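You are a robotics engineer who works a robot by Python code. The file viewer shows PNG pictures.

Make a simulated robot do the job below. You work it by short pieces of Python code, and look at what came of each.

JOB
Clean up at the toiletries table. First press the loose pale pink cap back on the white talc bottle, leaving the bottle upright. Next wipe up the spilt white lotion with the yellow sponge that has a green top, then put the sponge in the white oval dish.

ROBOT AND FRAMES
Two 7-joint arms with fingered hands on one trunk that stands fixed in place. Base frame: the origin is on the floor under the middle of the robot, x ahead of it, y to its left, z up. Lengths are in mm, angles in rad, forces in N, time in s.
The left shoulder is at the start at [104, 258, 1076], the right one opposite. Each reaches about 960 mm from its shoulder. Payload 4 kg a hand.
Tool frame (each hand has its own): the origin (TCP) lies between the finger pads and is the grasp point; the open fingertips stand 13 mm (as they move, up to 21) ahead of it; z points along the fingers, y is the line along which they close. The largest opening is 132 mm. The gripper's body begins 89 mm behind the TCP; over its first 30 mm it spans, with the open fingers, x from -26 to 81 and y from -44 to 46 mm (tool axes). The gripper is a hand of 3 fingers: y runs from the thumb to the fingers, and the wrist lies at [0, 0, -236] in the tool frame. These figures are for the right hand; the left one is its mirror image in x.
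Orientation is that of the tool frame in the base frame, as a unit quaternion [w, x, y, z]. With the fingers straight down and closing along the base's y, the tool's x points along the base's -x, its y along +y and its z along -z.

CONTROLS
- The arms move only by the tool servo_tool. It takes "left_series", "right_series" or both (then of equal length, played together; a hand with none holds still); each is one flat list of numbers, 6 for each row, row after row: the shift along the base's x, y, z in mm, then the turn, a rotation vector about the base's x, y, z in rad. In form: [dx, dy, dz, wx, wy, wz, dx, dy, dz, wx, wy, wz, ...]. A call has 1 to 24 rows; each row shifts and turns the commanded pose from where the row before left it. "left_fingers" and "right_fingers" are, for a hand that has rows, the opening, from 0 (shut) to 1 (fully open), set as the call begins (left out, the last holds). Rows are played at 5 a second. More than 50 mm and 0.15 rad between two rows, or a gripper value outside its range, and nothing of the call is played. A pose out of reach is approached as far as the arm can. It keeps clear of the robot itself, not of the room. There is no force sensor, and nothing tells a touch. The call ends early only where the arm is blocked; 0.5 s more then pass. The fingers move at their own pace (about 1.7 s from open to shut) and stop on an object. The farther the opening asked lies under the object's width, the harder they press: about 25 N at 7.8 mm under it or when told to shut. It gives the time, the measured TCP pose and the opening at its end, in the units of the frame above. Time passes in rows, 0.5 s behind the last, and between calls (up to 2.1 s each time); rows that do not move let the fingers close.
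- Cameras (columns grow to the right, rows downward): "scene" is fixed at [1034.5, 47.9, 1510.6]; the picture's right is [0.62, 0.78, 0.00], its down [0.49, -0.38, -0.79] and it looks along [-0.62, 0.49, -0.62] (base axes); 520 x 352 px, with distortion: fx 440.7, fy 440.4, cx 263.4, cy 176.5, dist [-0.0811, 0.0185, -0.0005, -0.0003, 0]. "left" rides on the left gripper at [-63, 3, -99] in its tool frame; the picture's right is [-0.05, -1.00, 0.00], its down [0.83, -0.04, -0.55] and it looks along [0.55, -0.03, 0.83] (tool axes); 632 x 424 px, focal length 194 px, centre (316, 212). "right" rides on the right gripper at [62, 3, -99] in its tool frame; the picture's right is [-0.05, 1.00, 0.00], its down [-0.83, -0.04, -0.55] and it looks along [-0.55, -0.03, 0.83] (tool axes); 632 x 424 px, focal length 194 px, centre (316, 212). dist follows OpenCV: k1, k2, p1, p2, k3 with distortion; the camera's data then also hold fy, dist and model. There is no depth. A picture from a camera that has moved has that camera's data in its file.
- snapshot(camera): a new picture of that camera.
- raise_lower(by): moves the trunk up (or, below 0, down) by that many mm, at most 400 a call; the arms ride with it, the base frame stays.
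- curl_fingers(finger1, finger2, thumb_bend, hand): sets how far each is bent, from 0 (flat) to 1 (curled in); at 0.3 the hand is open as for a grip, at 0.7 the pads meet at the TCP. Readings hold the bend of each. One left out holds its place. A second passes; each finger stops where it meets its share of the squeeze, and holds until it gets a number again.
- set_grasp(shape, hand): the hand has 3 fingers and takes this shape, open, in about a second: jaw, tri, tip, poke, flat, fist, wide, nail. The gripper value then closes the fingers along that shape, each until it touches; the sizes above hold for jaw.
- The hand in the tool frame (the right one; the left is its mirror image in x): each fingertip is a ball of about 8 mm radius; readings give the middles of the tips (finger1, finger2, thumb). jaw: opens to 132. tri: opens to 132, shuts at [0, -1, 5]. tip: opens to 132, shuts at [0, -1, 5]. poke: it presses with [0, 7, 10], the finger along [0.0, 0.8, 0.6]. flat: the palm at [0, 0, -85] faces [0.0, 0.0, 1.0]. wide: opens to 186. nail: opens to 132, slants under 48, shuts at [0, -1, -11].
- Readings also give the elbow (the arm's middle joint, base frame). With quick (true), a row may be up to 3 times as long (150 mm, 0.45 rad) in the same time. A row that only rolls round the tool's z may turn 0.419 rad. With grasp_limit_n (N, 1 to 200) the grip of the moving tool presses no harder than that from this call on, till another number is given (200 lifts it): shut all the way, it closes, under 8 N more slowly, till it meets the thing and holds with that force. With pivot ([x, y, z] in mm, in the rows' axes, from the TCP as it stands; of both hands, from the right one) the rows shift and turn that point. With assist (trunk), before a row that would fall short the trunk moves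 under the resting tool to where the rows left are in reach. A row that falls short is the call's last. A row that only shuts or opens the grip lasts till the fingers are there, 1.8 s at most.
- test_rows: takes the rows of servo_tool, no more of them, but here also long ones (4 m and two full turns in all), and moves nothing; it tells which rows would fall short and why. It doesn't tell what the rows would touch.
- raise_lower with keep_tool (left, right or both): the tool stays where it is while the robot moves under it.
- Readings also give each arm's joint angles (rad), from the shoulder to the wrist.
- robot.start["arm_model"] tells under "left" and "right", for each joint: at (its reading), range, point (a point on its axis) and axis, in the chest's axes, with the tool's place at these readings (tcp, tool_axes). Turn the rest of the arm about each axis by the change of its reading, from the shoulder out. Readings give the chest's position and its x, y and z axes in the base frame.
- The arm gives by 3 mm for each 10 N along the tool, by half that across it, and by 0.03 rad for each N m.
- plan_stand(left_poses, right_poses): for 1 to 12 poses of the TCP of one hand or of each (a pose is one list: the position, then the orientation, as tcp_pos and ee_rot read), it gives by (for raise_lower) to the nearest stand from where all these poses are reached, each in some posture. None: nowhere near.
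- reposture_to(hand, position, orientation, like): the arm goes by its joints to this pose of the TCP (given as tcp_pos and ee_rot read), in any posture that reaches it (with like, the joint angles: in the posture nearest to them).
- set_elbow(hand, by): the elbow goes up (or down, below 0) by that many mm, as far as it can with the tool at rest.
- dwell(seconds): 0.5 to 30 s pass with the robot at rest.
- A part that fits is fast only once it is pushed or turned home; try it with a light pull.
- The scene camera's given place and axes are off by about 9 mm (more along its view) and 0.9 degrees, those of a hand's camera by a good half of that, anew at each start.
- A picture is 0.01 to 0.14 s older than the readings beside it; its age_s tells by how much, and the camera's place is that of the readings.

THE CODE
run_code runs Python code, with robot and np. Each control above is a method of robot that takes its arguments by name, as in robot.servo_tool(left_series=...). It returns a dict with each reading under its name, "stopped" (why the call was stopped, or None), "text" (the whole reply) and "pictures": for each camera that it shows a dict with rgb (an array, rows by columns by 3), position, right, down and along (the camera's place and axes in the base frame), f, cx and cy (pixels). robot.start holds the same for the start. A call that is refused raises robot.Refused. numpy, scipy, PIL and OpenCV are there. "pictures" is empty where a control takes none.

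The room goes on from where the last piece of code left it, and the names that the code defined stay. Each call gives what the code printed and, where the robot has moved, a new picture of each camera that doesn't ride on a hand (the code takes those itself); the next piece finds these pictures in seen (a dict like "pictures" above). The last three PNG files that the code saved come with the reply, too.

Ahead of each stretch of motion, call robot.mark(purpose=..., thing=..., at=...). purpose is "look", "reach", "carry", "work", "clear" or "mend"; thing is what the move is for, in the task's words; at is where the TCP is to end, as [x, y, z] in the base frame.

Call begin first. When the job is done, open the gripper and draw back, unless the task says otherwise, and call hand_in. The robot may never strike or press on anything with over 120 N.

Request:
begin()

```text
The code runs in /workdir/runs/start0.
clock: 0.0
left_tcp_pos: [406.9, 550.1, 1050.3]
left_ee_rot: [0.0, 0.0, 1.0, -0.001]
left_gripper_width: 131.9
left_shape: jaw
left_bend: [0.3, 0.3, 0.3]
left_fingertips: [[-12.4, 73.4, 5.0], [13.0, 73.4, 4.7], [-0.8, -74.6, 4.3]]
left_joint angles: [0.899, 2.129, -0.459, 1.745, -1.086, 1.695, -1.655]
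left_elbow: [29.6, 552.5, 1229.9]
right_tcp_pos: [556.5, 100.0, 1037.7]
right_ee_rot: [0.0, 0.0, 1.0, -0.001]
right_gripper_width: 131.9
right_shape: jaw
right_bend: [0.3, 0.3, 0.3]
right_fingertips: [[11.9, 74.3, 5.0], [-12.0, 73.8, 4.8], [0.2, -75.3, 4.4]]
right_joint angles: [1.941, 0.014, -1.131, 1.515, 1.63, -2.012, -0.04]
right_elbow: [443.3, -232.9, 1112.0]
trunk travel left (down, up): [-125.0, 337.0]
chest position: [70.4, 2.1, 1085.5]
chest axes: [[0.9574, -0.0007, -0.2888], [0.0, 1.0, -0.0025], [0.2888, 0.0024, 0.9574]]
at 0 s; pictures: scene
```

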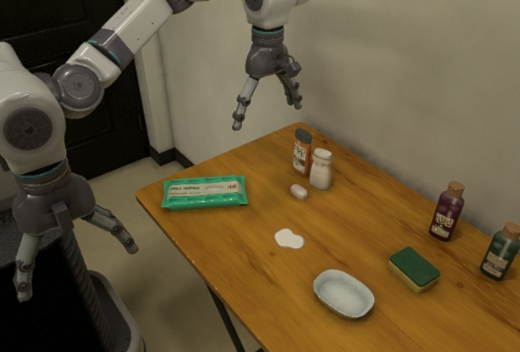

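```python
from PIL import Image
import cv2, json
print(robot.start.keys())
def sv(p,name,s=2):
    im=Image.fromarray(p['rgb']); im=im.resize((im.width*s,im.height*s),Image.LANCZOS); im.save(name)
P={}
for c in ['scene','left','right']:
    r=robot.snapshot(camera=c)
    p=r['pictures'][c]; P[c]=p
    print(c,{k:v for k,v in p.items() if k!='rgb'})
    sv(p,c+'0.png',3 if c=='scene' else 2)
print(robot.start['arm_model'])
```

```text
dict_keys(['stopped', 'text', 'clock', 'left_tcp_pos', 'left_ee_rot', 'left_gripper_width', 'left_shape', 'left_bend', 'left_fingertips', 'left_joint angles', 'left_elbow', 'right_tcp_pos', 'right_ee_rot', 'right_gripper_width', 'right_shape', 'right_bend', 'right_fingertips', 'right_joint angles', 'right_elbow', 'trunk travel left (down, up)', 'chest position', 'chest axes', 'pictures', 'arm_model'])
scene {'position': array([1034.5,   47.9, 1510.6]), 'right': array([0.6196, 0.7849, 0.    ]), 'down': array([ 0.4856, -0.3834, -0.7856]), 'along': array([-0.6166,  0.4868, -0.6187]), 'f': 440.7, 'cx': 263.4, 'cy': 176.5, 'fy': 440.4, 'dist': array([-0.0811,  0.0185, -0.0005, -0.0003,  0.    ]), 'model': 'radial', 'age_s': 0.031}
left {'position': array([ 468. ,  553.8, 1149.6]), 'right': array([ 0.0537, -0.9985,  0.0011]), 'down': array([-0.8296, -0.0438,  0.5566]), 'along': array([-0.5557, -0.0308, -0.8308]), 'f': 194.5, 'cx': 316.0, 'cy': 212.0, 'age_s': 0.02}
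right {'position': array([ 494.2,  104.2, 1136.9]), 'right': array([ 0.0524,  0.9987, -0.0016]), 'down': array([ 0.831 , -0.0428,  0.5546]), 'along': array([ 0.5538, -0.0303, -0.8321]), 'f': 194.5, 'cx': 316.0, 'cy': 212.0, 'age_s': 0.034}
{'left': {'at': [0.89815, 2.12895, -0.4585, 1.74568, -1.08559, 1.69454, -1.65457], 'range': [[-1.15192, 2.96706], [-0.40143, 2.56563], [-2.56563, 2.56563], [0.03491, 2.51327], [-2.86234, 2.86234], [-2.00713, 2.00713], [-3.00197, 3.00197]], 'point': [[34.9, 182.0, 0.3], [34.9, 255.5, 0.5], [-7.6, 341.8, 34.2], [-79.7, 550.6, 127.5], [20.4, 588.1, 188.9], [256.0, 544.1, 293.3], [272.1, 544.3, 240.7]], 'axis': [[0.0007, -1.0, -0.0024], [0.6196, -0.0014, 0.785], [0.4163, -0.8472, -0.3301], [0.3224, 0.4771, -0.8176], [-0.9096, -0.0829, -0.4071], [-0.0814, 0.9965, -0.021], [-0.292, -0.0037, 0.9564]], 'slides': [False, False, False, False, False, False, False], 'tcp': [325.0, 545.0, 67.3], 'tool_axes': [[-0.9564, -0.0003, -0.292], [-0.0014, 1.0, 0.0034], [0.292, 0.0037, -0.9564]]}, 'right': {'at': [1.94011, 0.01396, -1.1315, 1.5146, 1.62961, -2.01254, -0.03962], 'range': [[-1.15192, 2.96706], [-0.40143, 2.56563], [-2.56563, 2.56563], [0.03491, 2.51327], [-2.86234, 2.86234], [-2.00713, 2.00713], [-3.00197, 3.00197]], 'point': [[35.2, -187.3, -0.5], [35.2, -260.8, -0.7], [130.1, -262.3, 36.5], [346.9, -237.2, 136.0], [365.5, -131.8, 197.1], [404.5, 94.0, 323.1], [420.6, 94.2, 270.5]], 'axis': [[0.0007, -1.0, -0.0024], [0.3651, 0.0025, -0.931], [0.9309, -0.0142, 0.365], [-0.3357, -0.4275, 0.8394], [-0.0917, 0.9017, 0.4226], [0.9556, -0.0396, 0.2919], [0.2922, 0.0037, -0.9563]], 'slides': [False, False, False, False, False, False, False], 'tcp': [473.6, 94.8, 97.1], 'tool_axes': [[-0.9563, 0.0, -0.2922], [-0.0011, 1.0, 0.0036], [0.2922, 0.0037, -0.9563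]]}}
at 0 s; pictures: scene0.png, left0.png, right0.png
```

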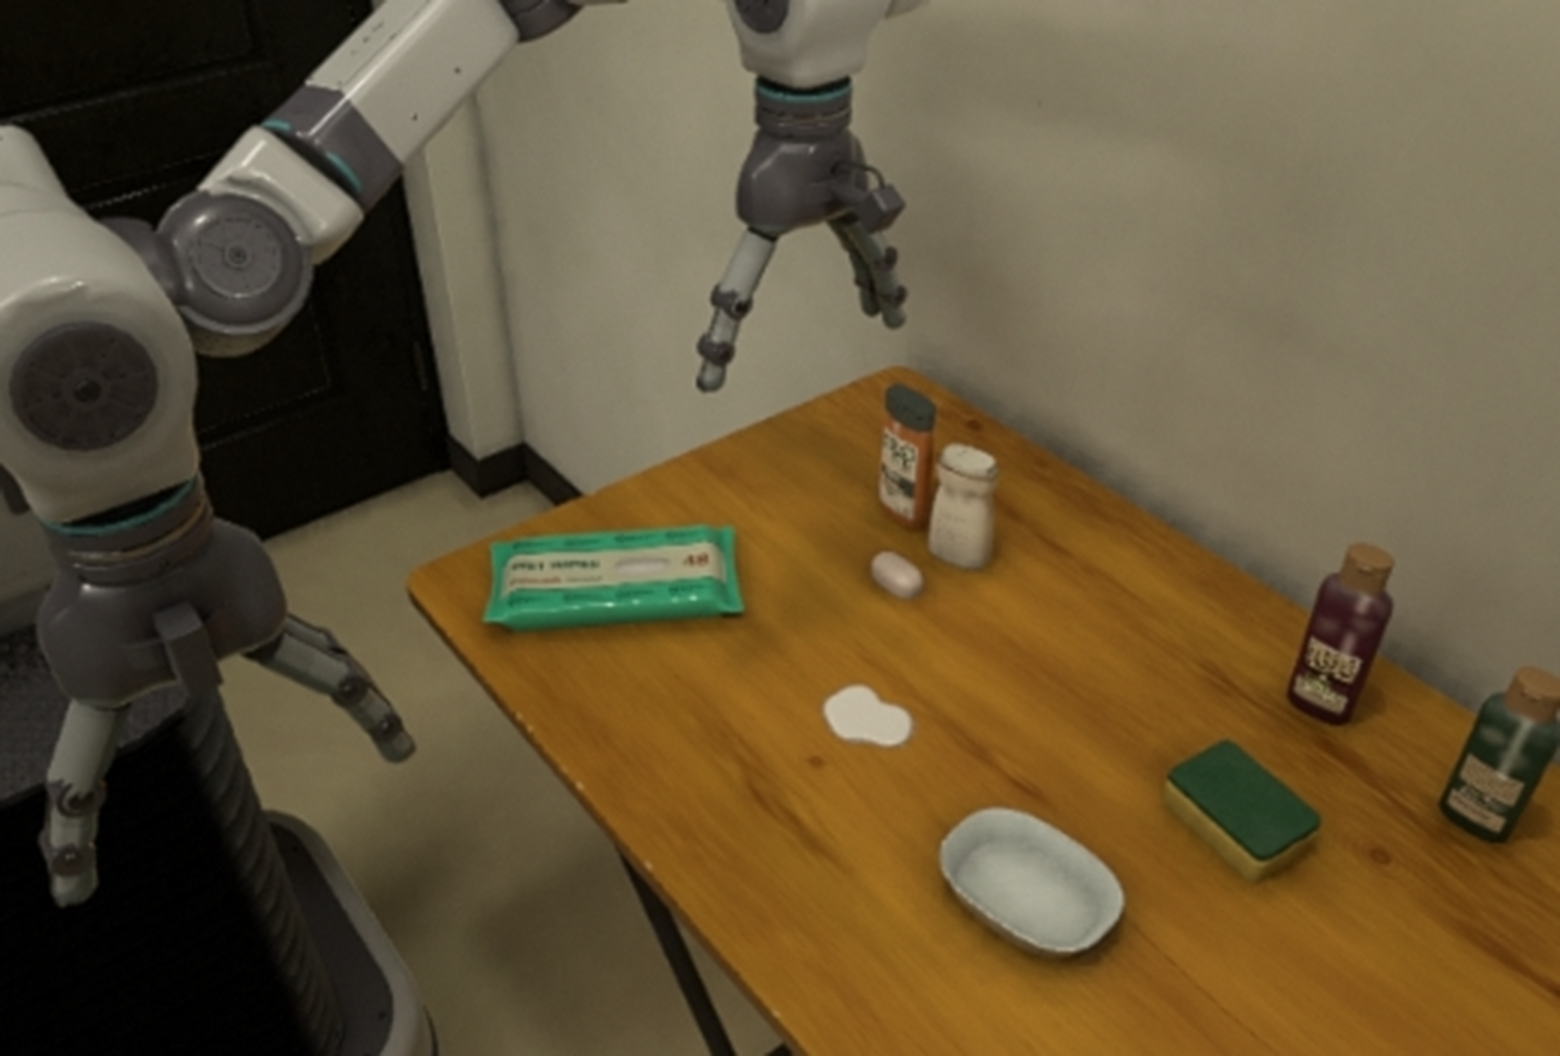

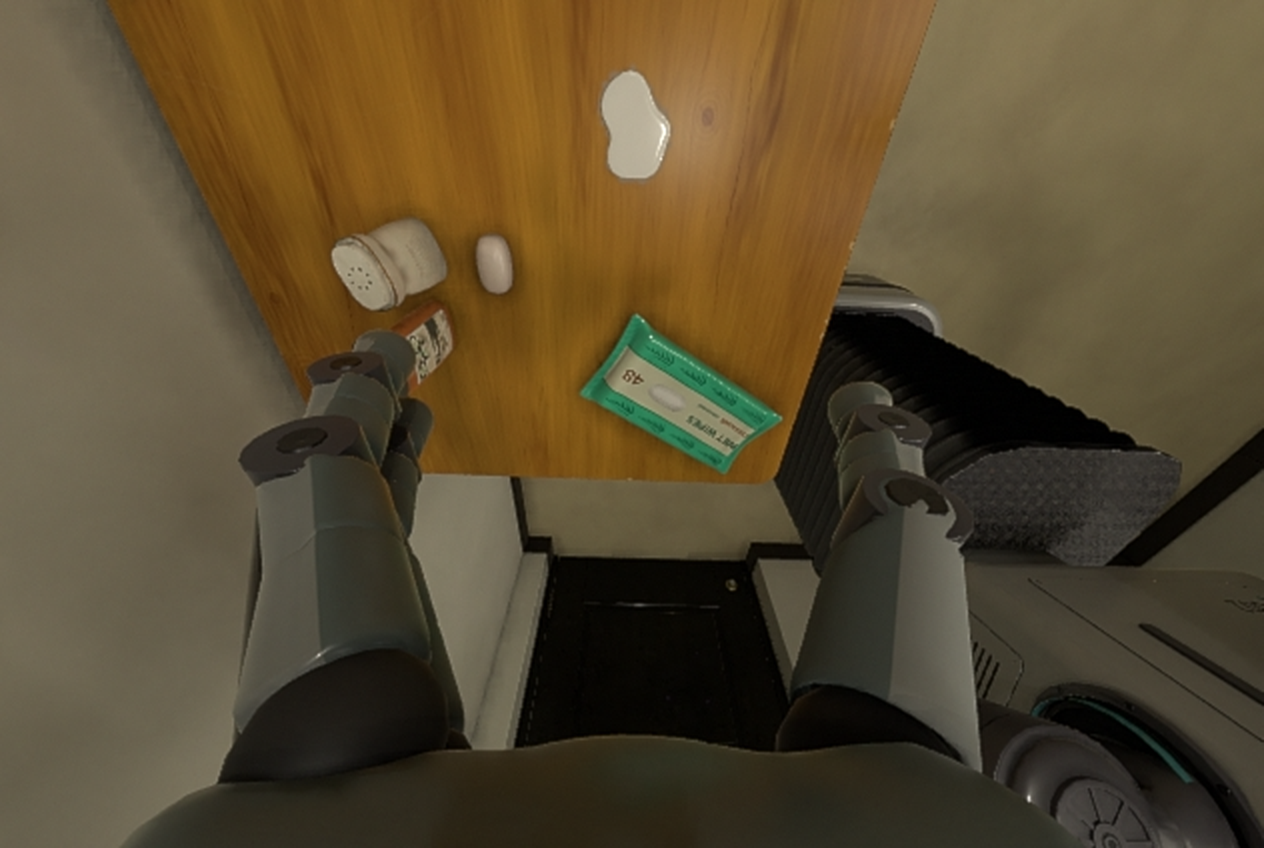

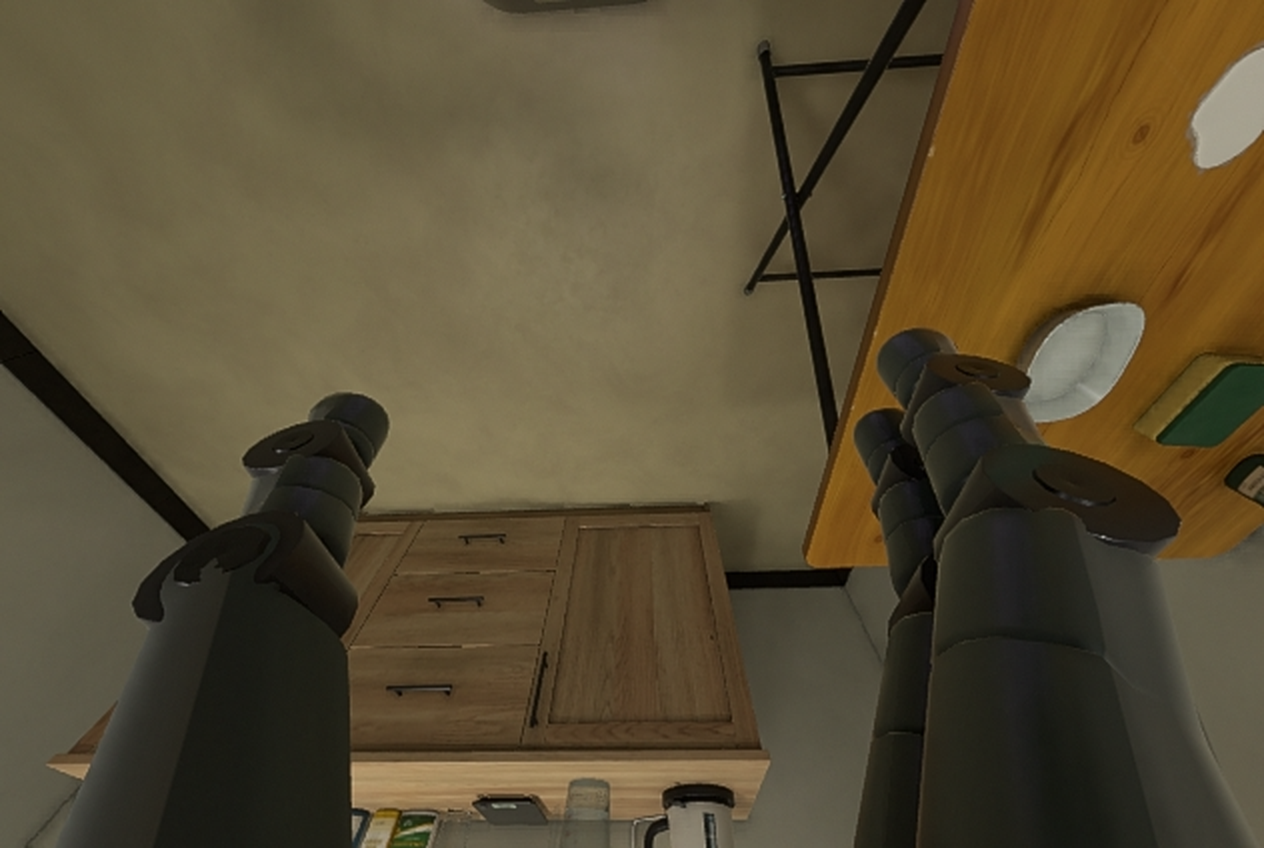

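```python
def crop(p,box,name,s=8,grid=10):
    from PIL import ImageDraw
    x0,y0,x1,y1=box
    im=Image.fromarray(p['rgb']).crop(box).resize(((x1-x0)*s,(y1-y0)*s),Image.BICUBIC)
    d=ImageDraw.Draw(im)
    if grid:
        for x in range((x0//grid+1)*grid,x1,grid):
            d.line([((x-x0+.5)*s,0),((x-x0+.5)*s,8)],fill=(0,255,255)); d.text(((x-x0+.5)*s+2,8),str(x),fill=(0,255,255))
        for y in range((y0//grid+1)*grid,y1,grid):
            d.line([(0,(y-y0+.5)*s),(8,(y-y0+.5)*s)],fill=(0,255,255)); d.text((10,(y-y0+.5)*s-4),str(y),fill=(0,255,255))
    im.save(name); return im
def ray(p,u,v):
    fy=p.get('fy',p['f'])
    if 'dist' in p and p['dist'] is not None:
        K=np.array([[p['f'],0,p['cx']],[0,fy,p['cy']],[0,0,1]])
        x,y=cv2.undistortPoints(np.array([[[u,v]]],float),K,np.array(p['dist'],float))[0,0]
    else: x,y=(u-p['cx'])/p['f'],(v-p['cy'])/fy
    d=np.array(p['along'])+x*np.array(p['right'])+y*np.array(p['down'])
    return np.array(p['position'],float),d/np.linalg.norm(d)
def proj(p,X):
    X=np.atleast_2d(X).astype(float)-p['position']
    c=np.stack([X@p['right'],X@p['down'],X@p['along']],1)
    fy=p.get('fy',p['f'])
    K=np.array([[p['f'],0,p['cx']],[0,fy,p['cy']],[0,0,1]])
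    return cv2.projectPoints(c,np.zeros(3),np.zeros(3),K,np.array(p.get('dist',np.zeros(5)),float))[0][:,0]
def onz(p,u,v,z):
    o,d=ray(p,u,v); return o+d*(z-o[2])/d[2]
def tri(*obs):
    A=np.zeros((3,3));b=np.zeros(3);rs=[]
    for p,u,v in obs:
        o,d=ray(p,u,v);M=np.eye(3)-np.outer(d,d);A+=M;b+=M@o;rs.append((o,M))
    X=np.linalg.solve(A,b)
    return X.round(1),[round(float(np.linalg.norm(M@(X-o))),1) for o,M in rs]
crop(P['scene'],(270,115,350,215),'a.png',10)
crop(P['left'],(155,95,275,195),'b.png',10)
S,L,R=P['scene'],P['left'],P['right']
print('knot',tri((S,815/3-.5,762/3-.5),(L,708/2-.5,117/2-.5),(R,1141/2-.5,134/2-.5)))
print('knot SL',tri((S,815/3-.5,762/3-.5),(L,708/2-.5,117/2-.5)))
print('knot LR',tri((R,1141/2-.5,134/2-.5),(L,708/2-.5,117/2-.5)))
print('cap',tri((S,897/3-.5,573/3-.5),(L,494/2-.5,263/2-.5)))
print('talc top',tri((S,968/3-.5,459/3-.5),(L,360/2-.5,277/2-.5)))
print('corner',tri((S,408/3-.5,582/3-.5),(L,775/2-.5,482/2-.5)))
```

```text
knot (array([501.2, 494.6, 750. ]), [11.0, 1.9, 11.9])
knot SL (array([503.3, 491.8, 737.5]), [1.2, 1.2])
knot LR (array([498.1, 496.1, 762.6]), [3.8, 3.8])
cap (array([381.5, 683.6, 748.8]), [0.0, 0.0])
talc top (array([387.3, 754.6, 845.5]), [0.7, 0.7])
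corner (array([110.5, 335.3, 741.3]), [0.9, 0.9])
at 0 s; pictures: a.png, b.png
```

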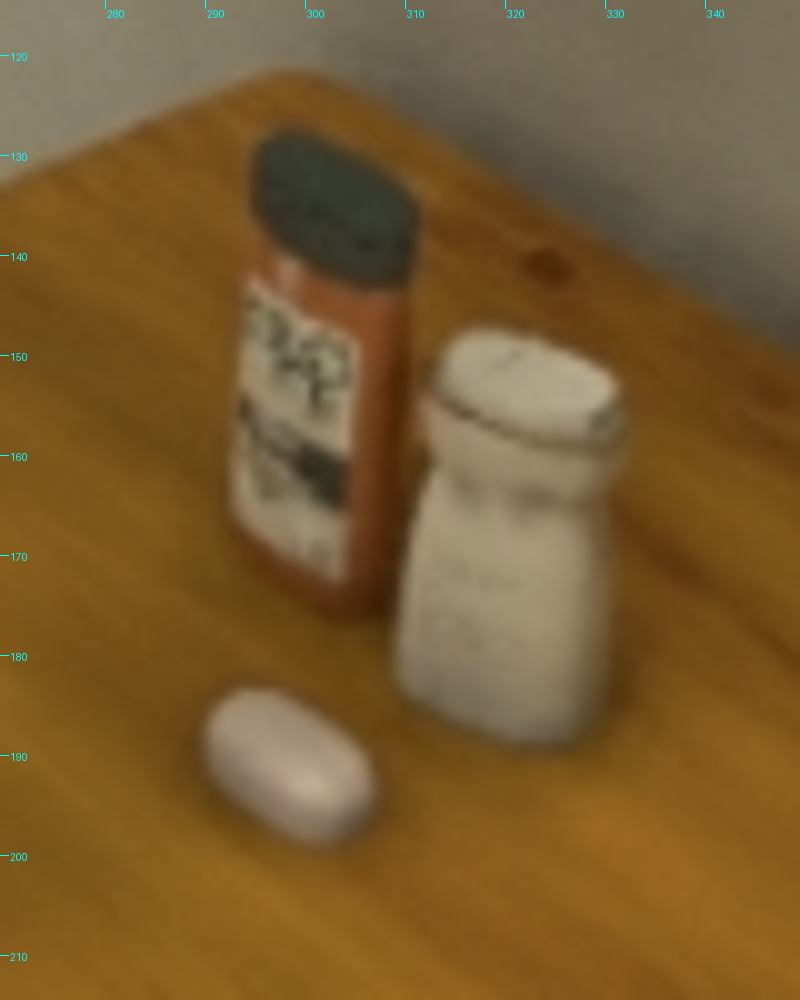

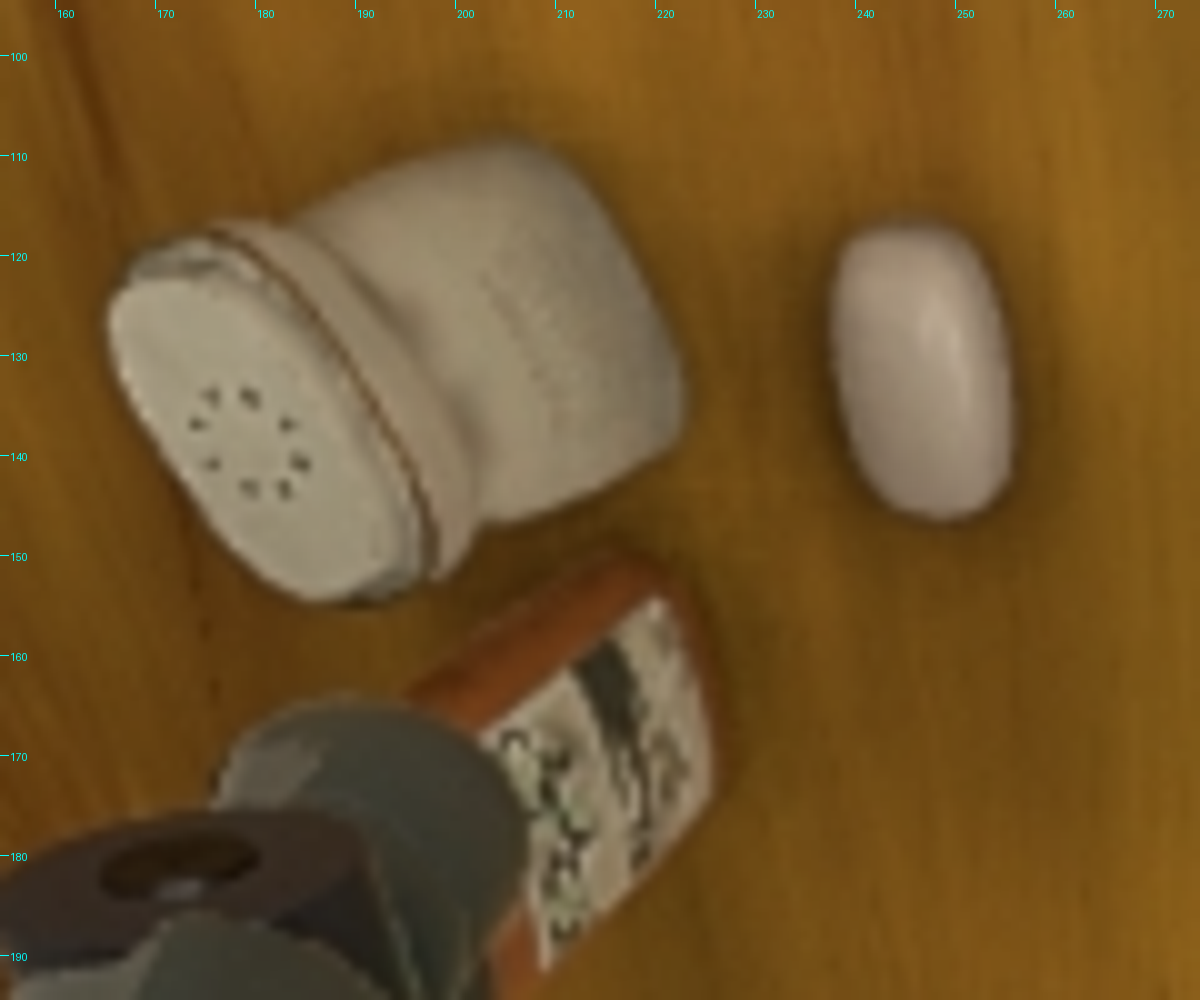

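```python
from PIL import ImageDraw
def ortho(p,c,z,half,name=None,s=8,grid=10):
    # picture: up = +x, left = +y
    n=int(2*half*s)
    xs=c[0]+half-(np.arange(n)+.5)/s; ys=c[1]+half-(np.arange(n)+.5)/s
    X,Y=np.meshgrid(xs,ys,indexing='ij')
    uv=proj(p,np.stack([X.ravel(),Y.ravel(),np.full(X.size,z)],1)).reshape(n,n,2).astype(np.float32)
    im=Image.fromarray(cv2.remap(p['rgb'],uv[...,0],uv[...,1],cv2.INTER_CUBIC))
    d=ImageDraw.Draw(im)
    for x in range(int((c[0]-half)//grid+1)*grid,int(c[0]+half),grid):
        r=(c[0]+half-x)*s; d.line([(0,r),(8,r)],fill=(0,255,255)); d.text((10,r-4),str(x),fill=(0,255,255))
        for y in range(int((c[1]-half)//grid+1)*grid,int(c[1]+half),grid):
            q=(c[1]+half-y)*s; d.ellipse([q-1,r-1,q+1,r+1],fill=(0,255,255))
    for y in range(int((c[1]-half)//grid+1)*grid,int(c[1]+half),grid):
        q=(c[1]+half-y)*s; d.line([(q,0),(q,8)],fill=(0,255,255)); d.text((q+2,8),str(y),fill=(0,255,255))
    if name: im.save(name)
    return im
def side(ims,name):
    W=sum(i.width for i in ims);H=max(i.height for i in ims)
    o=Image.new('RGB',(W,H));x=0
    for i in ims:o.paste(i,(x,0));x+=i.width
    o.save(name)
side([ortho(L,(387,755),845.5,50,s=7),ortho(S,(387,755),845.5,50,s=7)],'a.png')
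side([ortho(L,(381,684),749,50,s=7),ortho(S,(381,684),749,50,s=7)],'b.png')
ortho(S,(560,600),738,400,'c.png',s=1.5,grid=50)
```

```text
at 0 s; pictures: a.png, b.png, c.png
```

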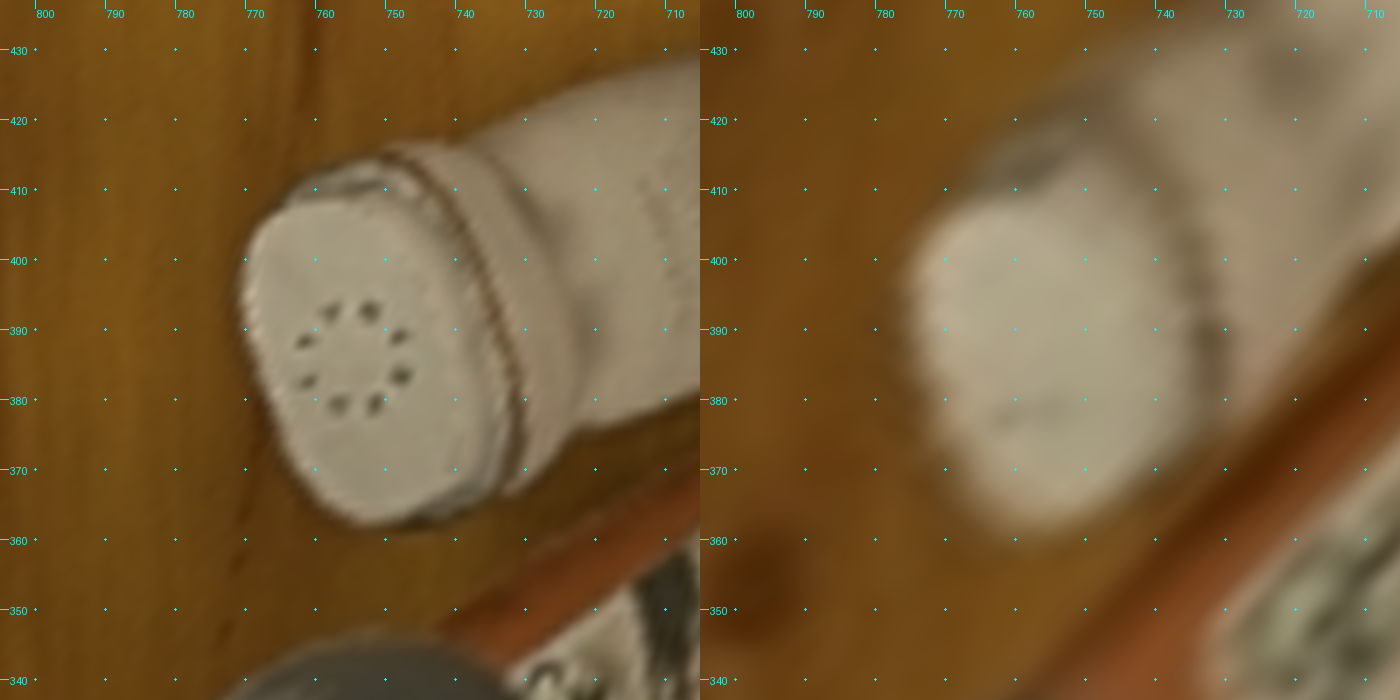

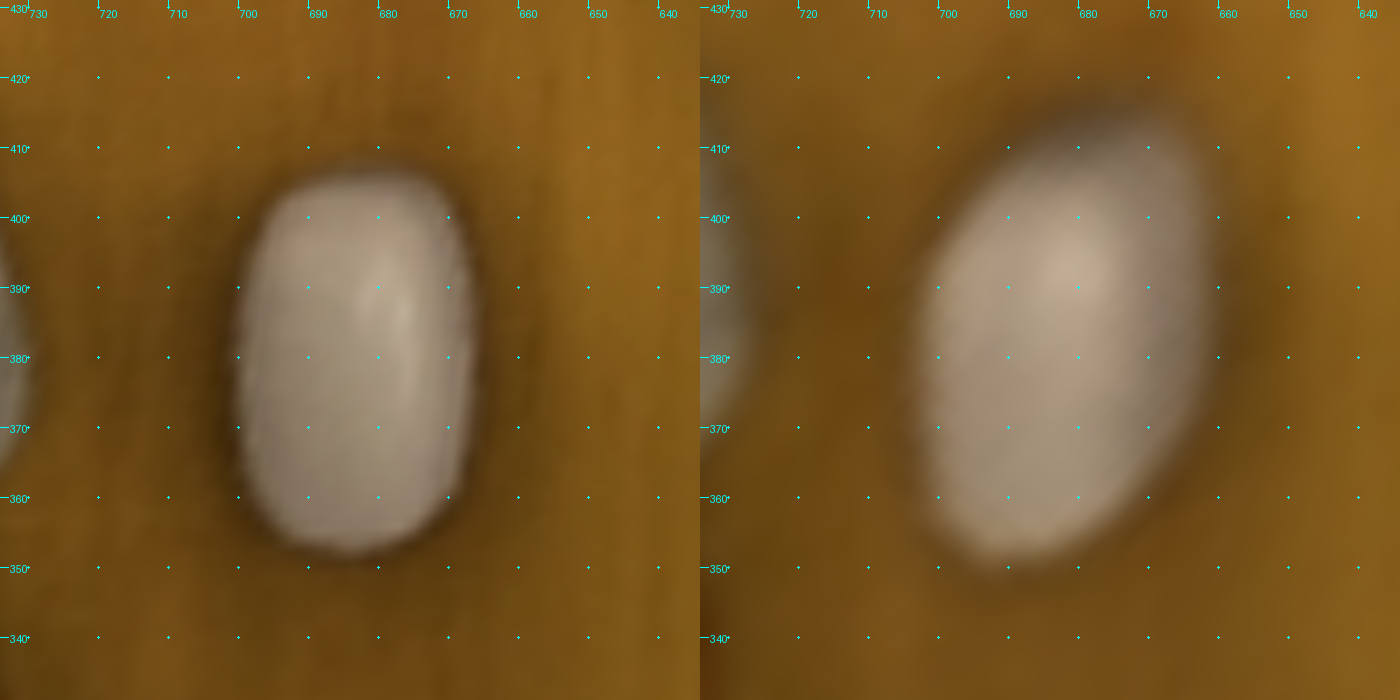

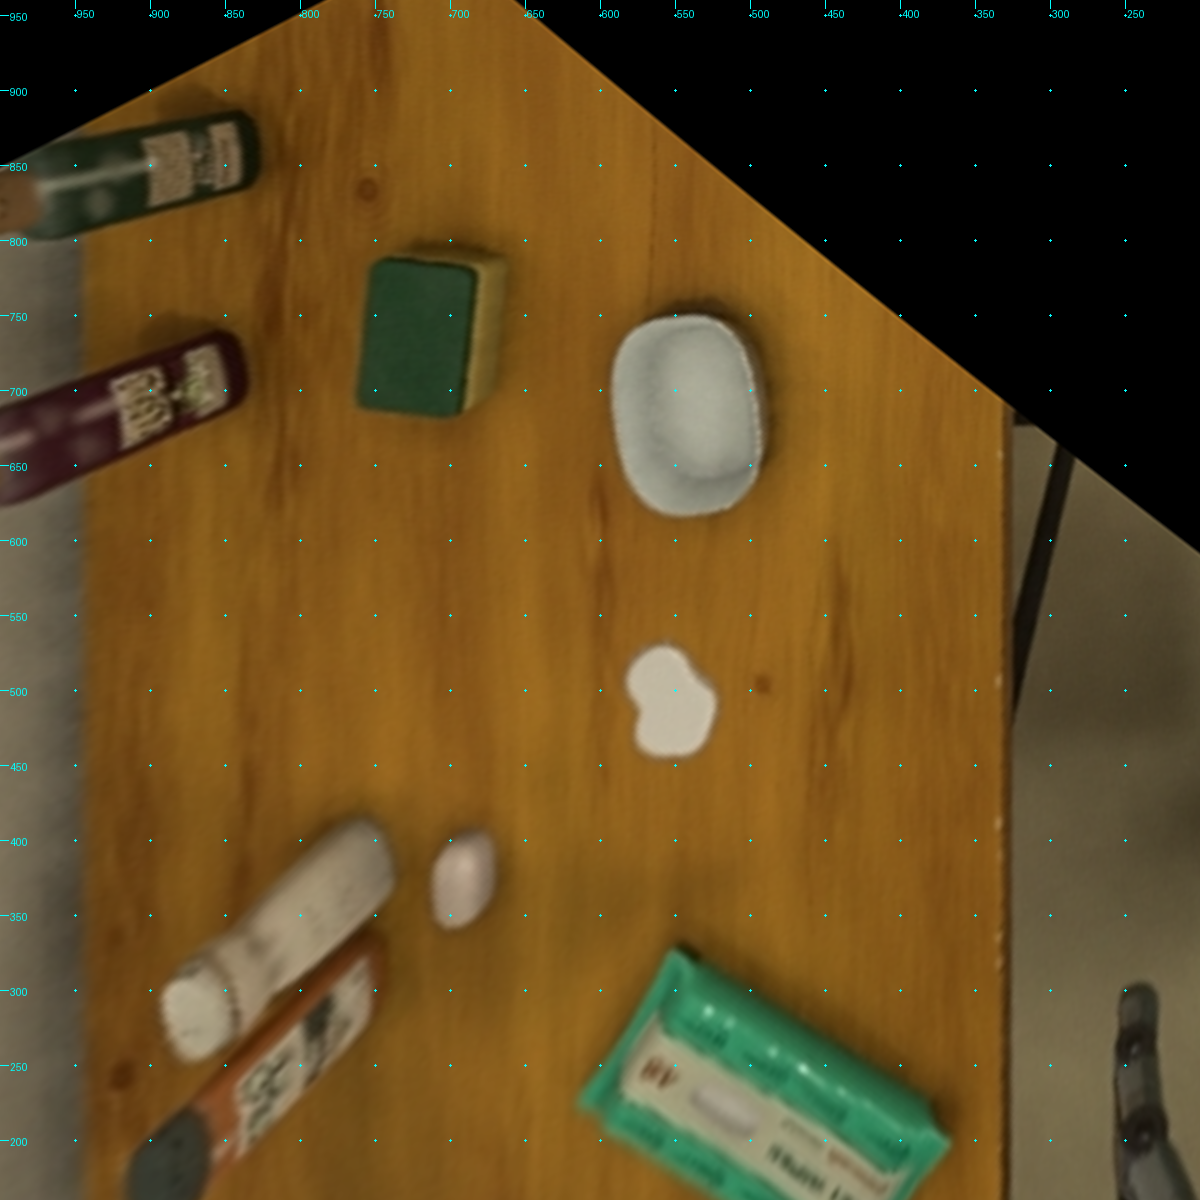

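```python
from scipy.spatial.transform import Rotation as Rot
def q2R(q): return Rot.from_quat([q[1],q[2],q[3],q[0]])
def R2q(R):
    x,y,z,w=R.as_quat(); return [float(w),float(x),float(y),float(z)]
R0=q2R([0,0,1,0])
def ori(yaw=0,pitch=0,roll=0):
    # pitch>0: fingers point forward (along heading)
    return Rot.from_euler('z',yaw,degrees=True)*Rot.from_euler('y',-pitch,degrees=True)*Rot.from_euler('x',roll,degrees=True)*R0
for z in (860,870,880,890): print(z,onz(S,303,134,z).round())
print('orange base',onz(S,303,176,738).round(),onz(S,293,167,738).round(),onz(L,217,150,738).round(),onz(L,226,173,738).round())
print('talc base',onz(L,222,137,738).round(),onz(L,208,109,738).round(),onz(L,218,121,738).round())
for name,pos,o in [('cap',[380,683,760],ori(-3)),('bottle',[386,754,860],ori(17)),('sp0',[740,705,765],ori(-5,0)),('sp15',[740,705,765],ori(-5,15)),('sp25',[740,705,765],ori(-5,25)),('sp35',[740,705,765],ori(-5,35)),('dish',[685,540,775],ori(5,0))]:
    print(name,robot.plan_stand(left_poses=[pos+R2q(o)])['text'])
side([ortho(S,(740,705),768,80,s=4),ortho(R,(740,705),768,80,s=4)],'a.png')
side([ortho(S,(690,530),762,80,s=4),ortho(R,(690,530),762,80,s=4)],'b.png')
crop(S,(215,0,315,140),'c.png',7)
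```

```text
860 [306. 760. 860.]
870 [317. 749. 870.]
880 [328. 739. 880.]
890 [340. 728. 890.]
orange base [332. 745. 738.] [283. 751. 738.] [338. 754. 738.] [287. 746. 738.]
talc base [365. 738. 738.] [415. 754. 738.] [395. 740. 738.]
cap by: 0.0
bottle by: 0.0
sp0 by: None
sp15 by: -100.0
sp25 by: -100.0
sp35 by: -100.0
dish by: -100.0
at 0 s; pictures: scene, a.png, b.png, c.png
```

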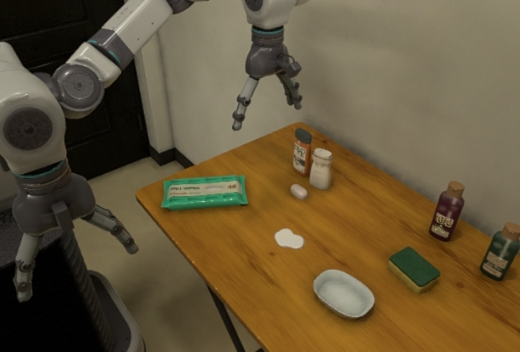

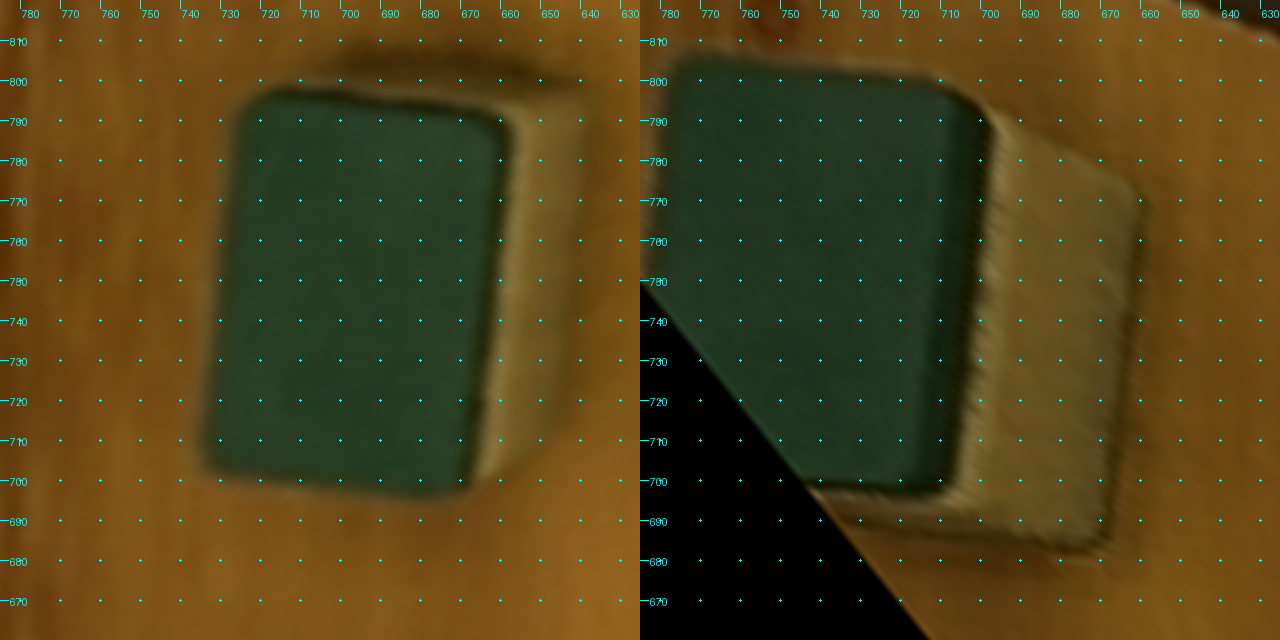

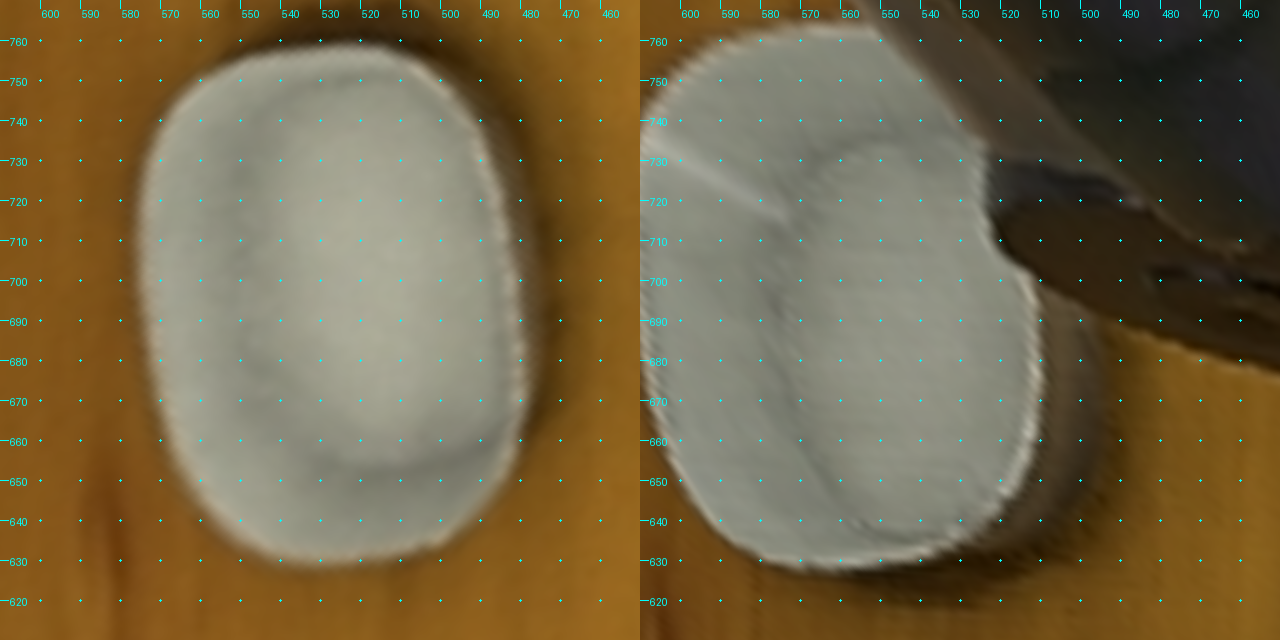

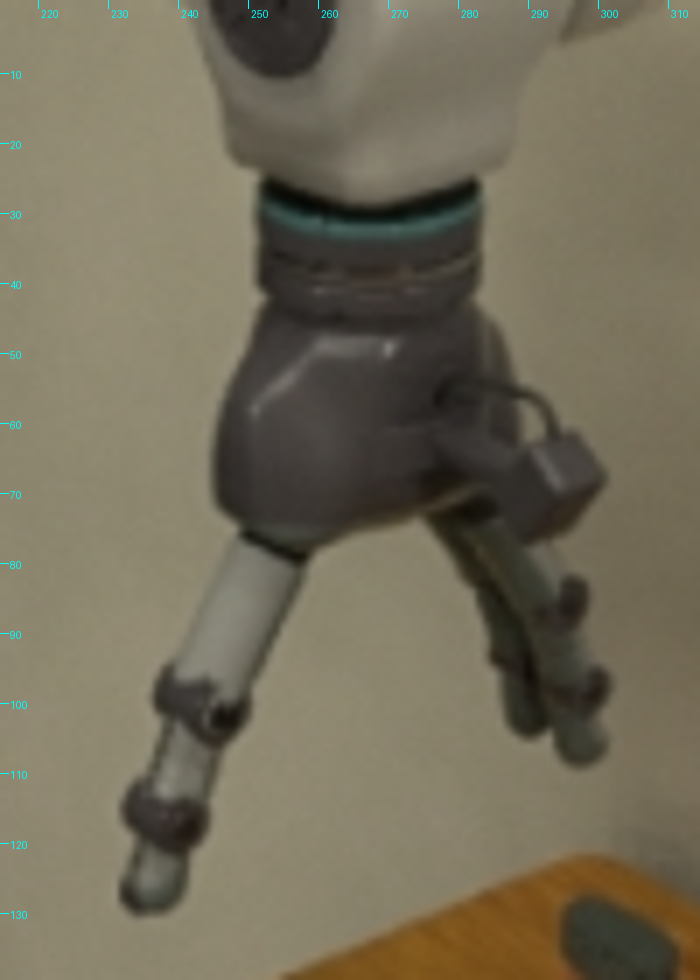

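```python
cmd={'p':np.array(robot.start['left_tcp_pos'],float),'R':q2R(robot.start['left_ee_rot'])}
def rows_to(wps,step=35,astep=0.11,ease=True,n=None):
    # polyline through waypoints [(pos,R)], eased at both ends
    pts=[(cmd['p'],cmd['R'])]+[(np.array(p,float),R) for p,R in wps]
    seg=[max(np.linalg.norm(b[0]-a[0])/step,(b[1]*a[1].inv()).magnitude()/astep,1e-6) for a,b in zip(pts,pts[1:])]
    cum=np.r_[0,np.cumsum(seg)];T=cum[-1]
    if n is None: n=max(1,int(np.ceil(T+(1 if ease and T>1.5 else 0))))
    w=np.ones(n)
    if ease and n>=3: w[0]=w[-1]=0.5
    s=np.cumsum(w)/w.sum()*T
    out=[];pp,pR=pts[0]
    for t in s:
        i=min(np.searchsorted(cum,t-1e-9)-1,len(seg)-1);i=max(i,0);f=(t-cum[i])/seg[i]
        a,b=pts[i],pts[i+1]
        p=a[0]+f*(b[0]-a[0]);R=Rot.from_rotvec((b[1]*a[1].inv()).as_rotvec()*f)*a[1]
        out+=list(p-pp)+list((R*pR.inv()).as_rotvec());pp,pR=p,R
    return [float(x) for x in out],pp,pR
def show(r):
    print('stopped',r['stopped'],'t',r['clock'],'tcp',r['left_tcp_pos'],'cmd',cmd['p'].round(1),'rot err deg',np.degrees((q2R(r['left_ee_rot'])*cmd['R'].inv()).as_rotvec()).round(2),'w',r['left_gripper_width'])
    print(' tips',r['left_fingertips'],'bend',r['left_bend'],'q',r['left_joint angles'],'elbow',r['left_elbow'],'chest',r['chest position'])
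def go(wps,fingers=None,step=35,astep=0.11,ease=True,n=None,**kw):
    rows,p,R=rows_to(wps,step,astep,ease,n)
    if fingers is not None: kw['left_fingers']=fingers
    r=robot.servo_tool(left_series=rows,**kw)
    cmd['p'],cmd['R']=p,R
    show(r); global last; last=r
    return r
def test(wps,**k):
    rows,p,R=rows_to(wps,**k); print(robot.test_rows(left_series=rows)['text'])
def snap(c='left'):
    r=robot.snapshot(camera=c); p=dict(r['pictures'][c]); p['tcp']=np.array(last['left_tcp_pos']); p['R']=q2R(last['left_ee_rot']); p['tips']=last['left_fingertips']; return p
L['tcp']=np.array(robot.start['left_tcp_pos']);L['R']=q2R(robot.start['left_ee_rot']);L['tips']=robot.start['left_fingertips']
test([([380,678,880],ori(-3)),([380,680,760],ori(-3)),([380,683,885],ori(-3)),([386,754,885],ori(17)),([386,754,850],ori(17))],step=48)
robot.mark(purpose='reach',thing='pale pink cap',at=[380,681,760])
r=go([([380,676,885],ori(-3))],fingers=0.38)
L1=snap();S1=snap('scene');sv(L1,'a.png',2);crop(S1,(240,50,350,215),'b.png',6)
```

```text
every row is in reach
left fingertips at the last pose, as now bent (base frame): [[373.0, 827.0, 847.0], [350.0, 820.0, 847.0], [405.0, 681.0, 848.0]]
stopped None t 1.9 tcp [376.9, 676.6, 884.4] cmd [380. 676. 885.] rot err deg [0.23 0.11 0.02] w 45.6
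 tips [[-11.4, 27.4, 3.6], [11.9, 28.6, 3.9], [-0.3, -32.5, 4.4]] bend [0.58, 0.58, 0.55] q [1.026, 2.08, -1.012, 1.623, -1.208, 1.356, -2.009] elbow [18.6, 570.6, 1191.1] chest [70.3, 2.4, 1085.6]
at 2 s; pictures: scene, a.png, b.png
```

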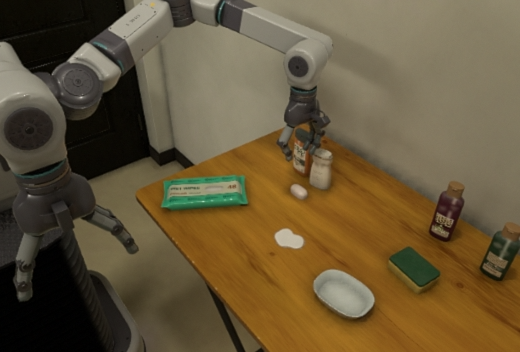

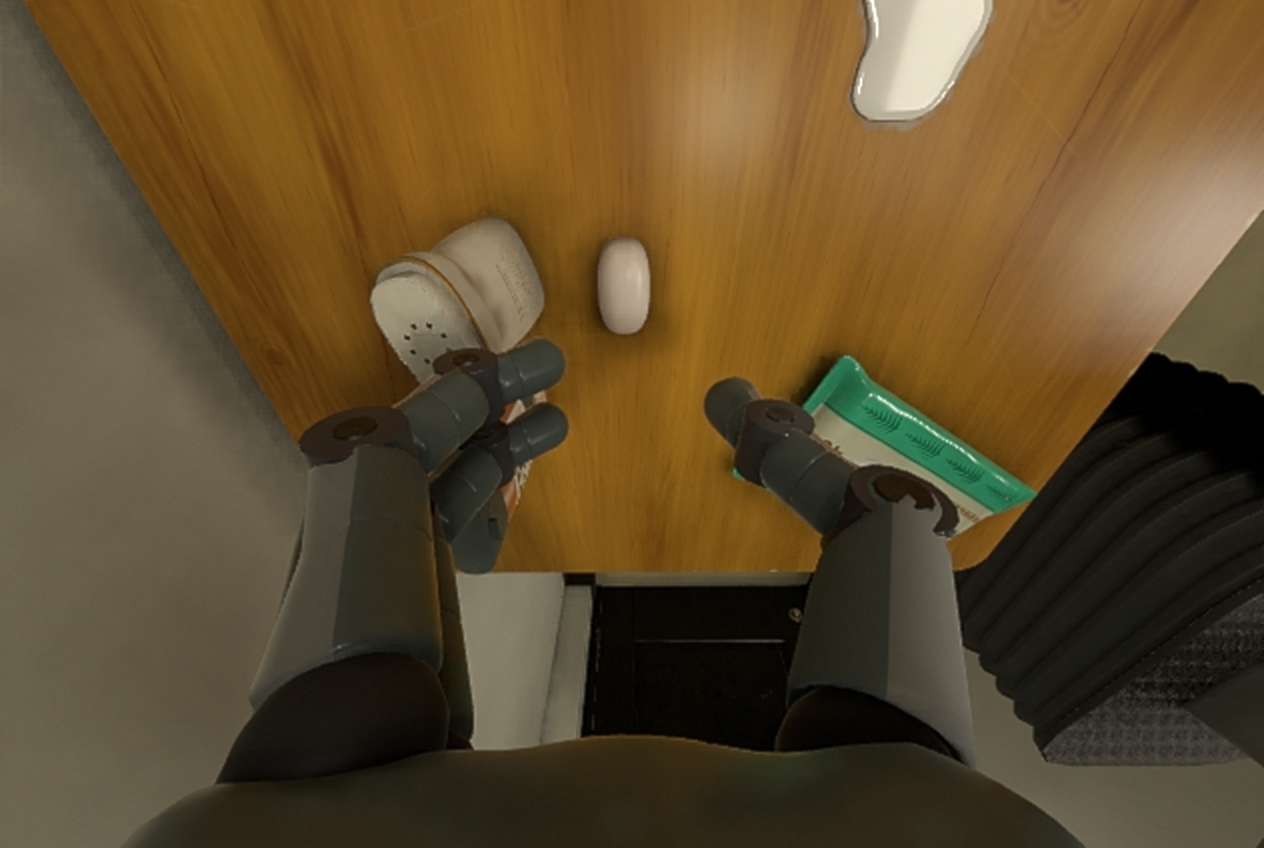

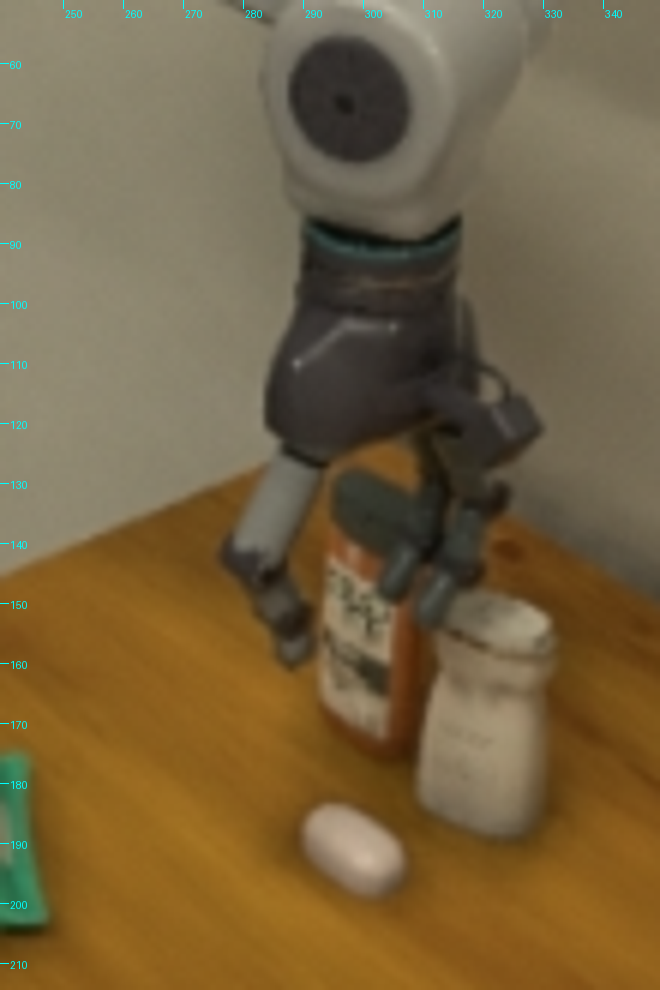

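```python
r=robot.snapshot(camera='left'); print(r['text'])
def snap(c='left'):
    r=robot.snapshot(camera=c); p=dict(r['pictures'][c])
    if 'left_tcp_pos' in r:
        p['tcp']=np.array(r['left_tcp_pos']); p['R']=q2R(r['left_ee_rot']); p['tips']=r['left_fingertips']
    else:
        p['tcp']=np.array(last['left_tcp_pos']); p['R']=q2R(last['left_ee_rot']); p['tips']=last['left_fingertips']
    return p
L1=snap()
def toolcam(p):
    q=dict(p);Ri=p['R'].inv()
    q['position']=Ri.apply(p['position']-p['tcp'])
    for k in('right','down','along'):q[k]=Ri.apply(p[k])
    return q
T0=toolcam(L);T1=toolcam(L1)
print(T0['position'],T1['position'],L1['position'],L1['tcp'],L1['tips'])
def onx(p,u,v,x):
    o,d=ray(p,u,v); return o+d*(x-o[0])/d[0]
for nm,u,v,x in [('f1 k1',355,430,-22),('f1 k1 outer',302,445,-22),('f1 k2',465,360,-21),('th k1',902,492,-11),('th k1 outer',957,520,-11),('th k2',782,417,-10)]:
    print(nm,onx(T1,u/2-.5,v/2-.5,x).round(1))
for nm,u,v,x in [('f1 k1',302,440,-22),('f1 k2',345,362,-21),('th k1',910,494,-11),('th k2',897,422,-10)]:
    print('open',nm,onx(T0,u/2-.5,v/2-.5,x).round(1))
print(proj(T1,L1['tips'])*2+1,proj(T0,L['tips'])*2+1)
crop(L1,(175,100,335,230),'a.png',8)
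```

```text
taken
[-61.1          3.5013928  -99.30720139] [-63.82778998   3.31876672 -98.22209026] [441.  676.2 982.5] [376.9 676.6 884.4] [[-11.4, 27.4, 3.6], [11.9, 28.6, 3.9], [-0.3, -32.5, 4.4]]
f1 k1 [-22.   50.6 -41.1]
f1 k1 outer [-22.   56.5 -45.9]
f1 k2 [-21.   43.1  -8.2]
th k1 [-11.  -54.7 -39.7]
th k1 outer [-11.  -61.2 -47. ]
th k2 [-10.  -39.4 -10.9]
open f1 k1 [-22.   54.  -49.4]
open f1 k2 [-21.   65.9 -19.3]
open th k1 [-11.  -52.9 -44.1]
open th k2 [-10.  -66.9 -16. ]
[[540.20040216 376.10434203]
 [542.4312073  440.13946049]
 [736.22164657 415.75024063]] [[381.13720404 352.60581086]
 [404.72440725 426.40291816]
 [871.88564488 411.83010088]]
at 2 s; pictures: a.png
```

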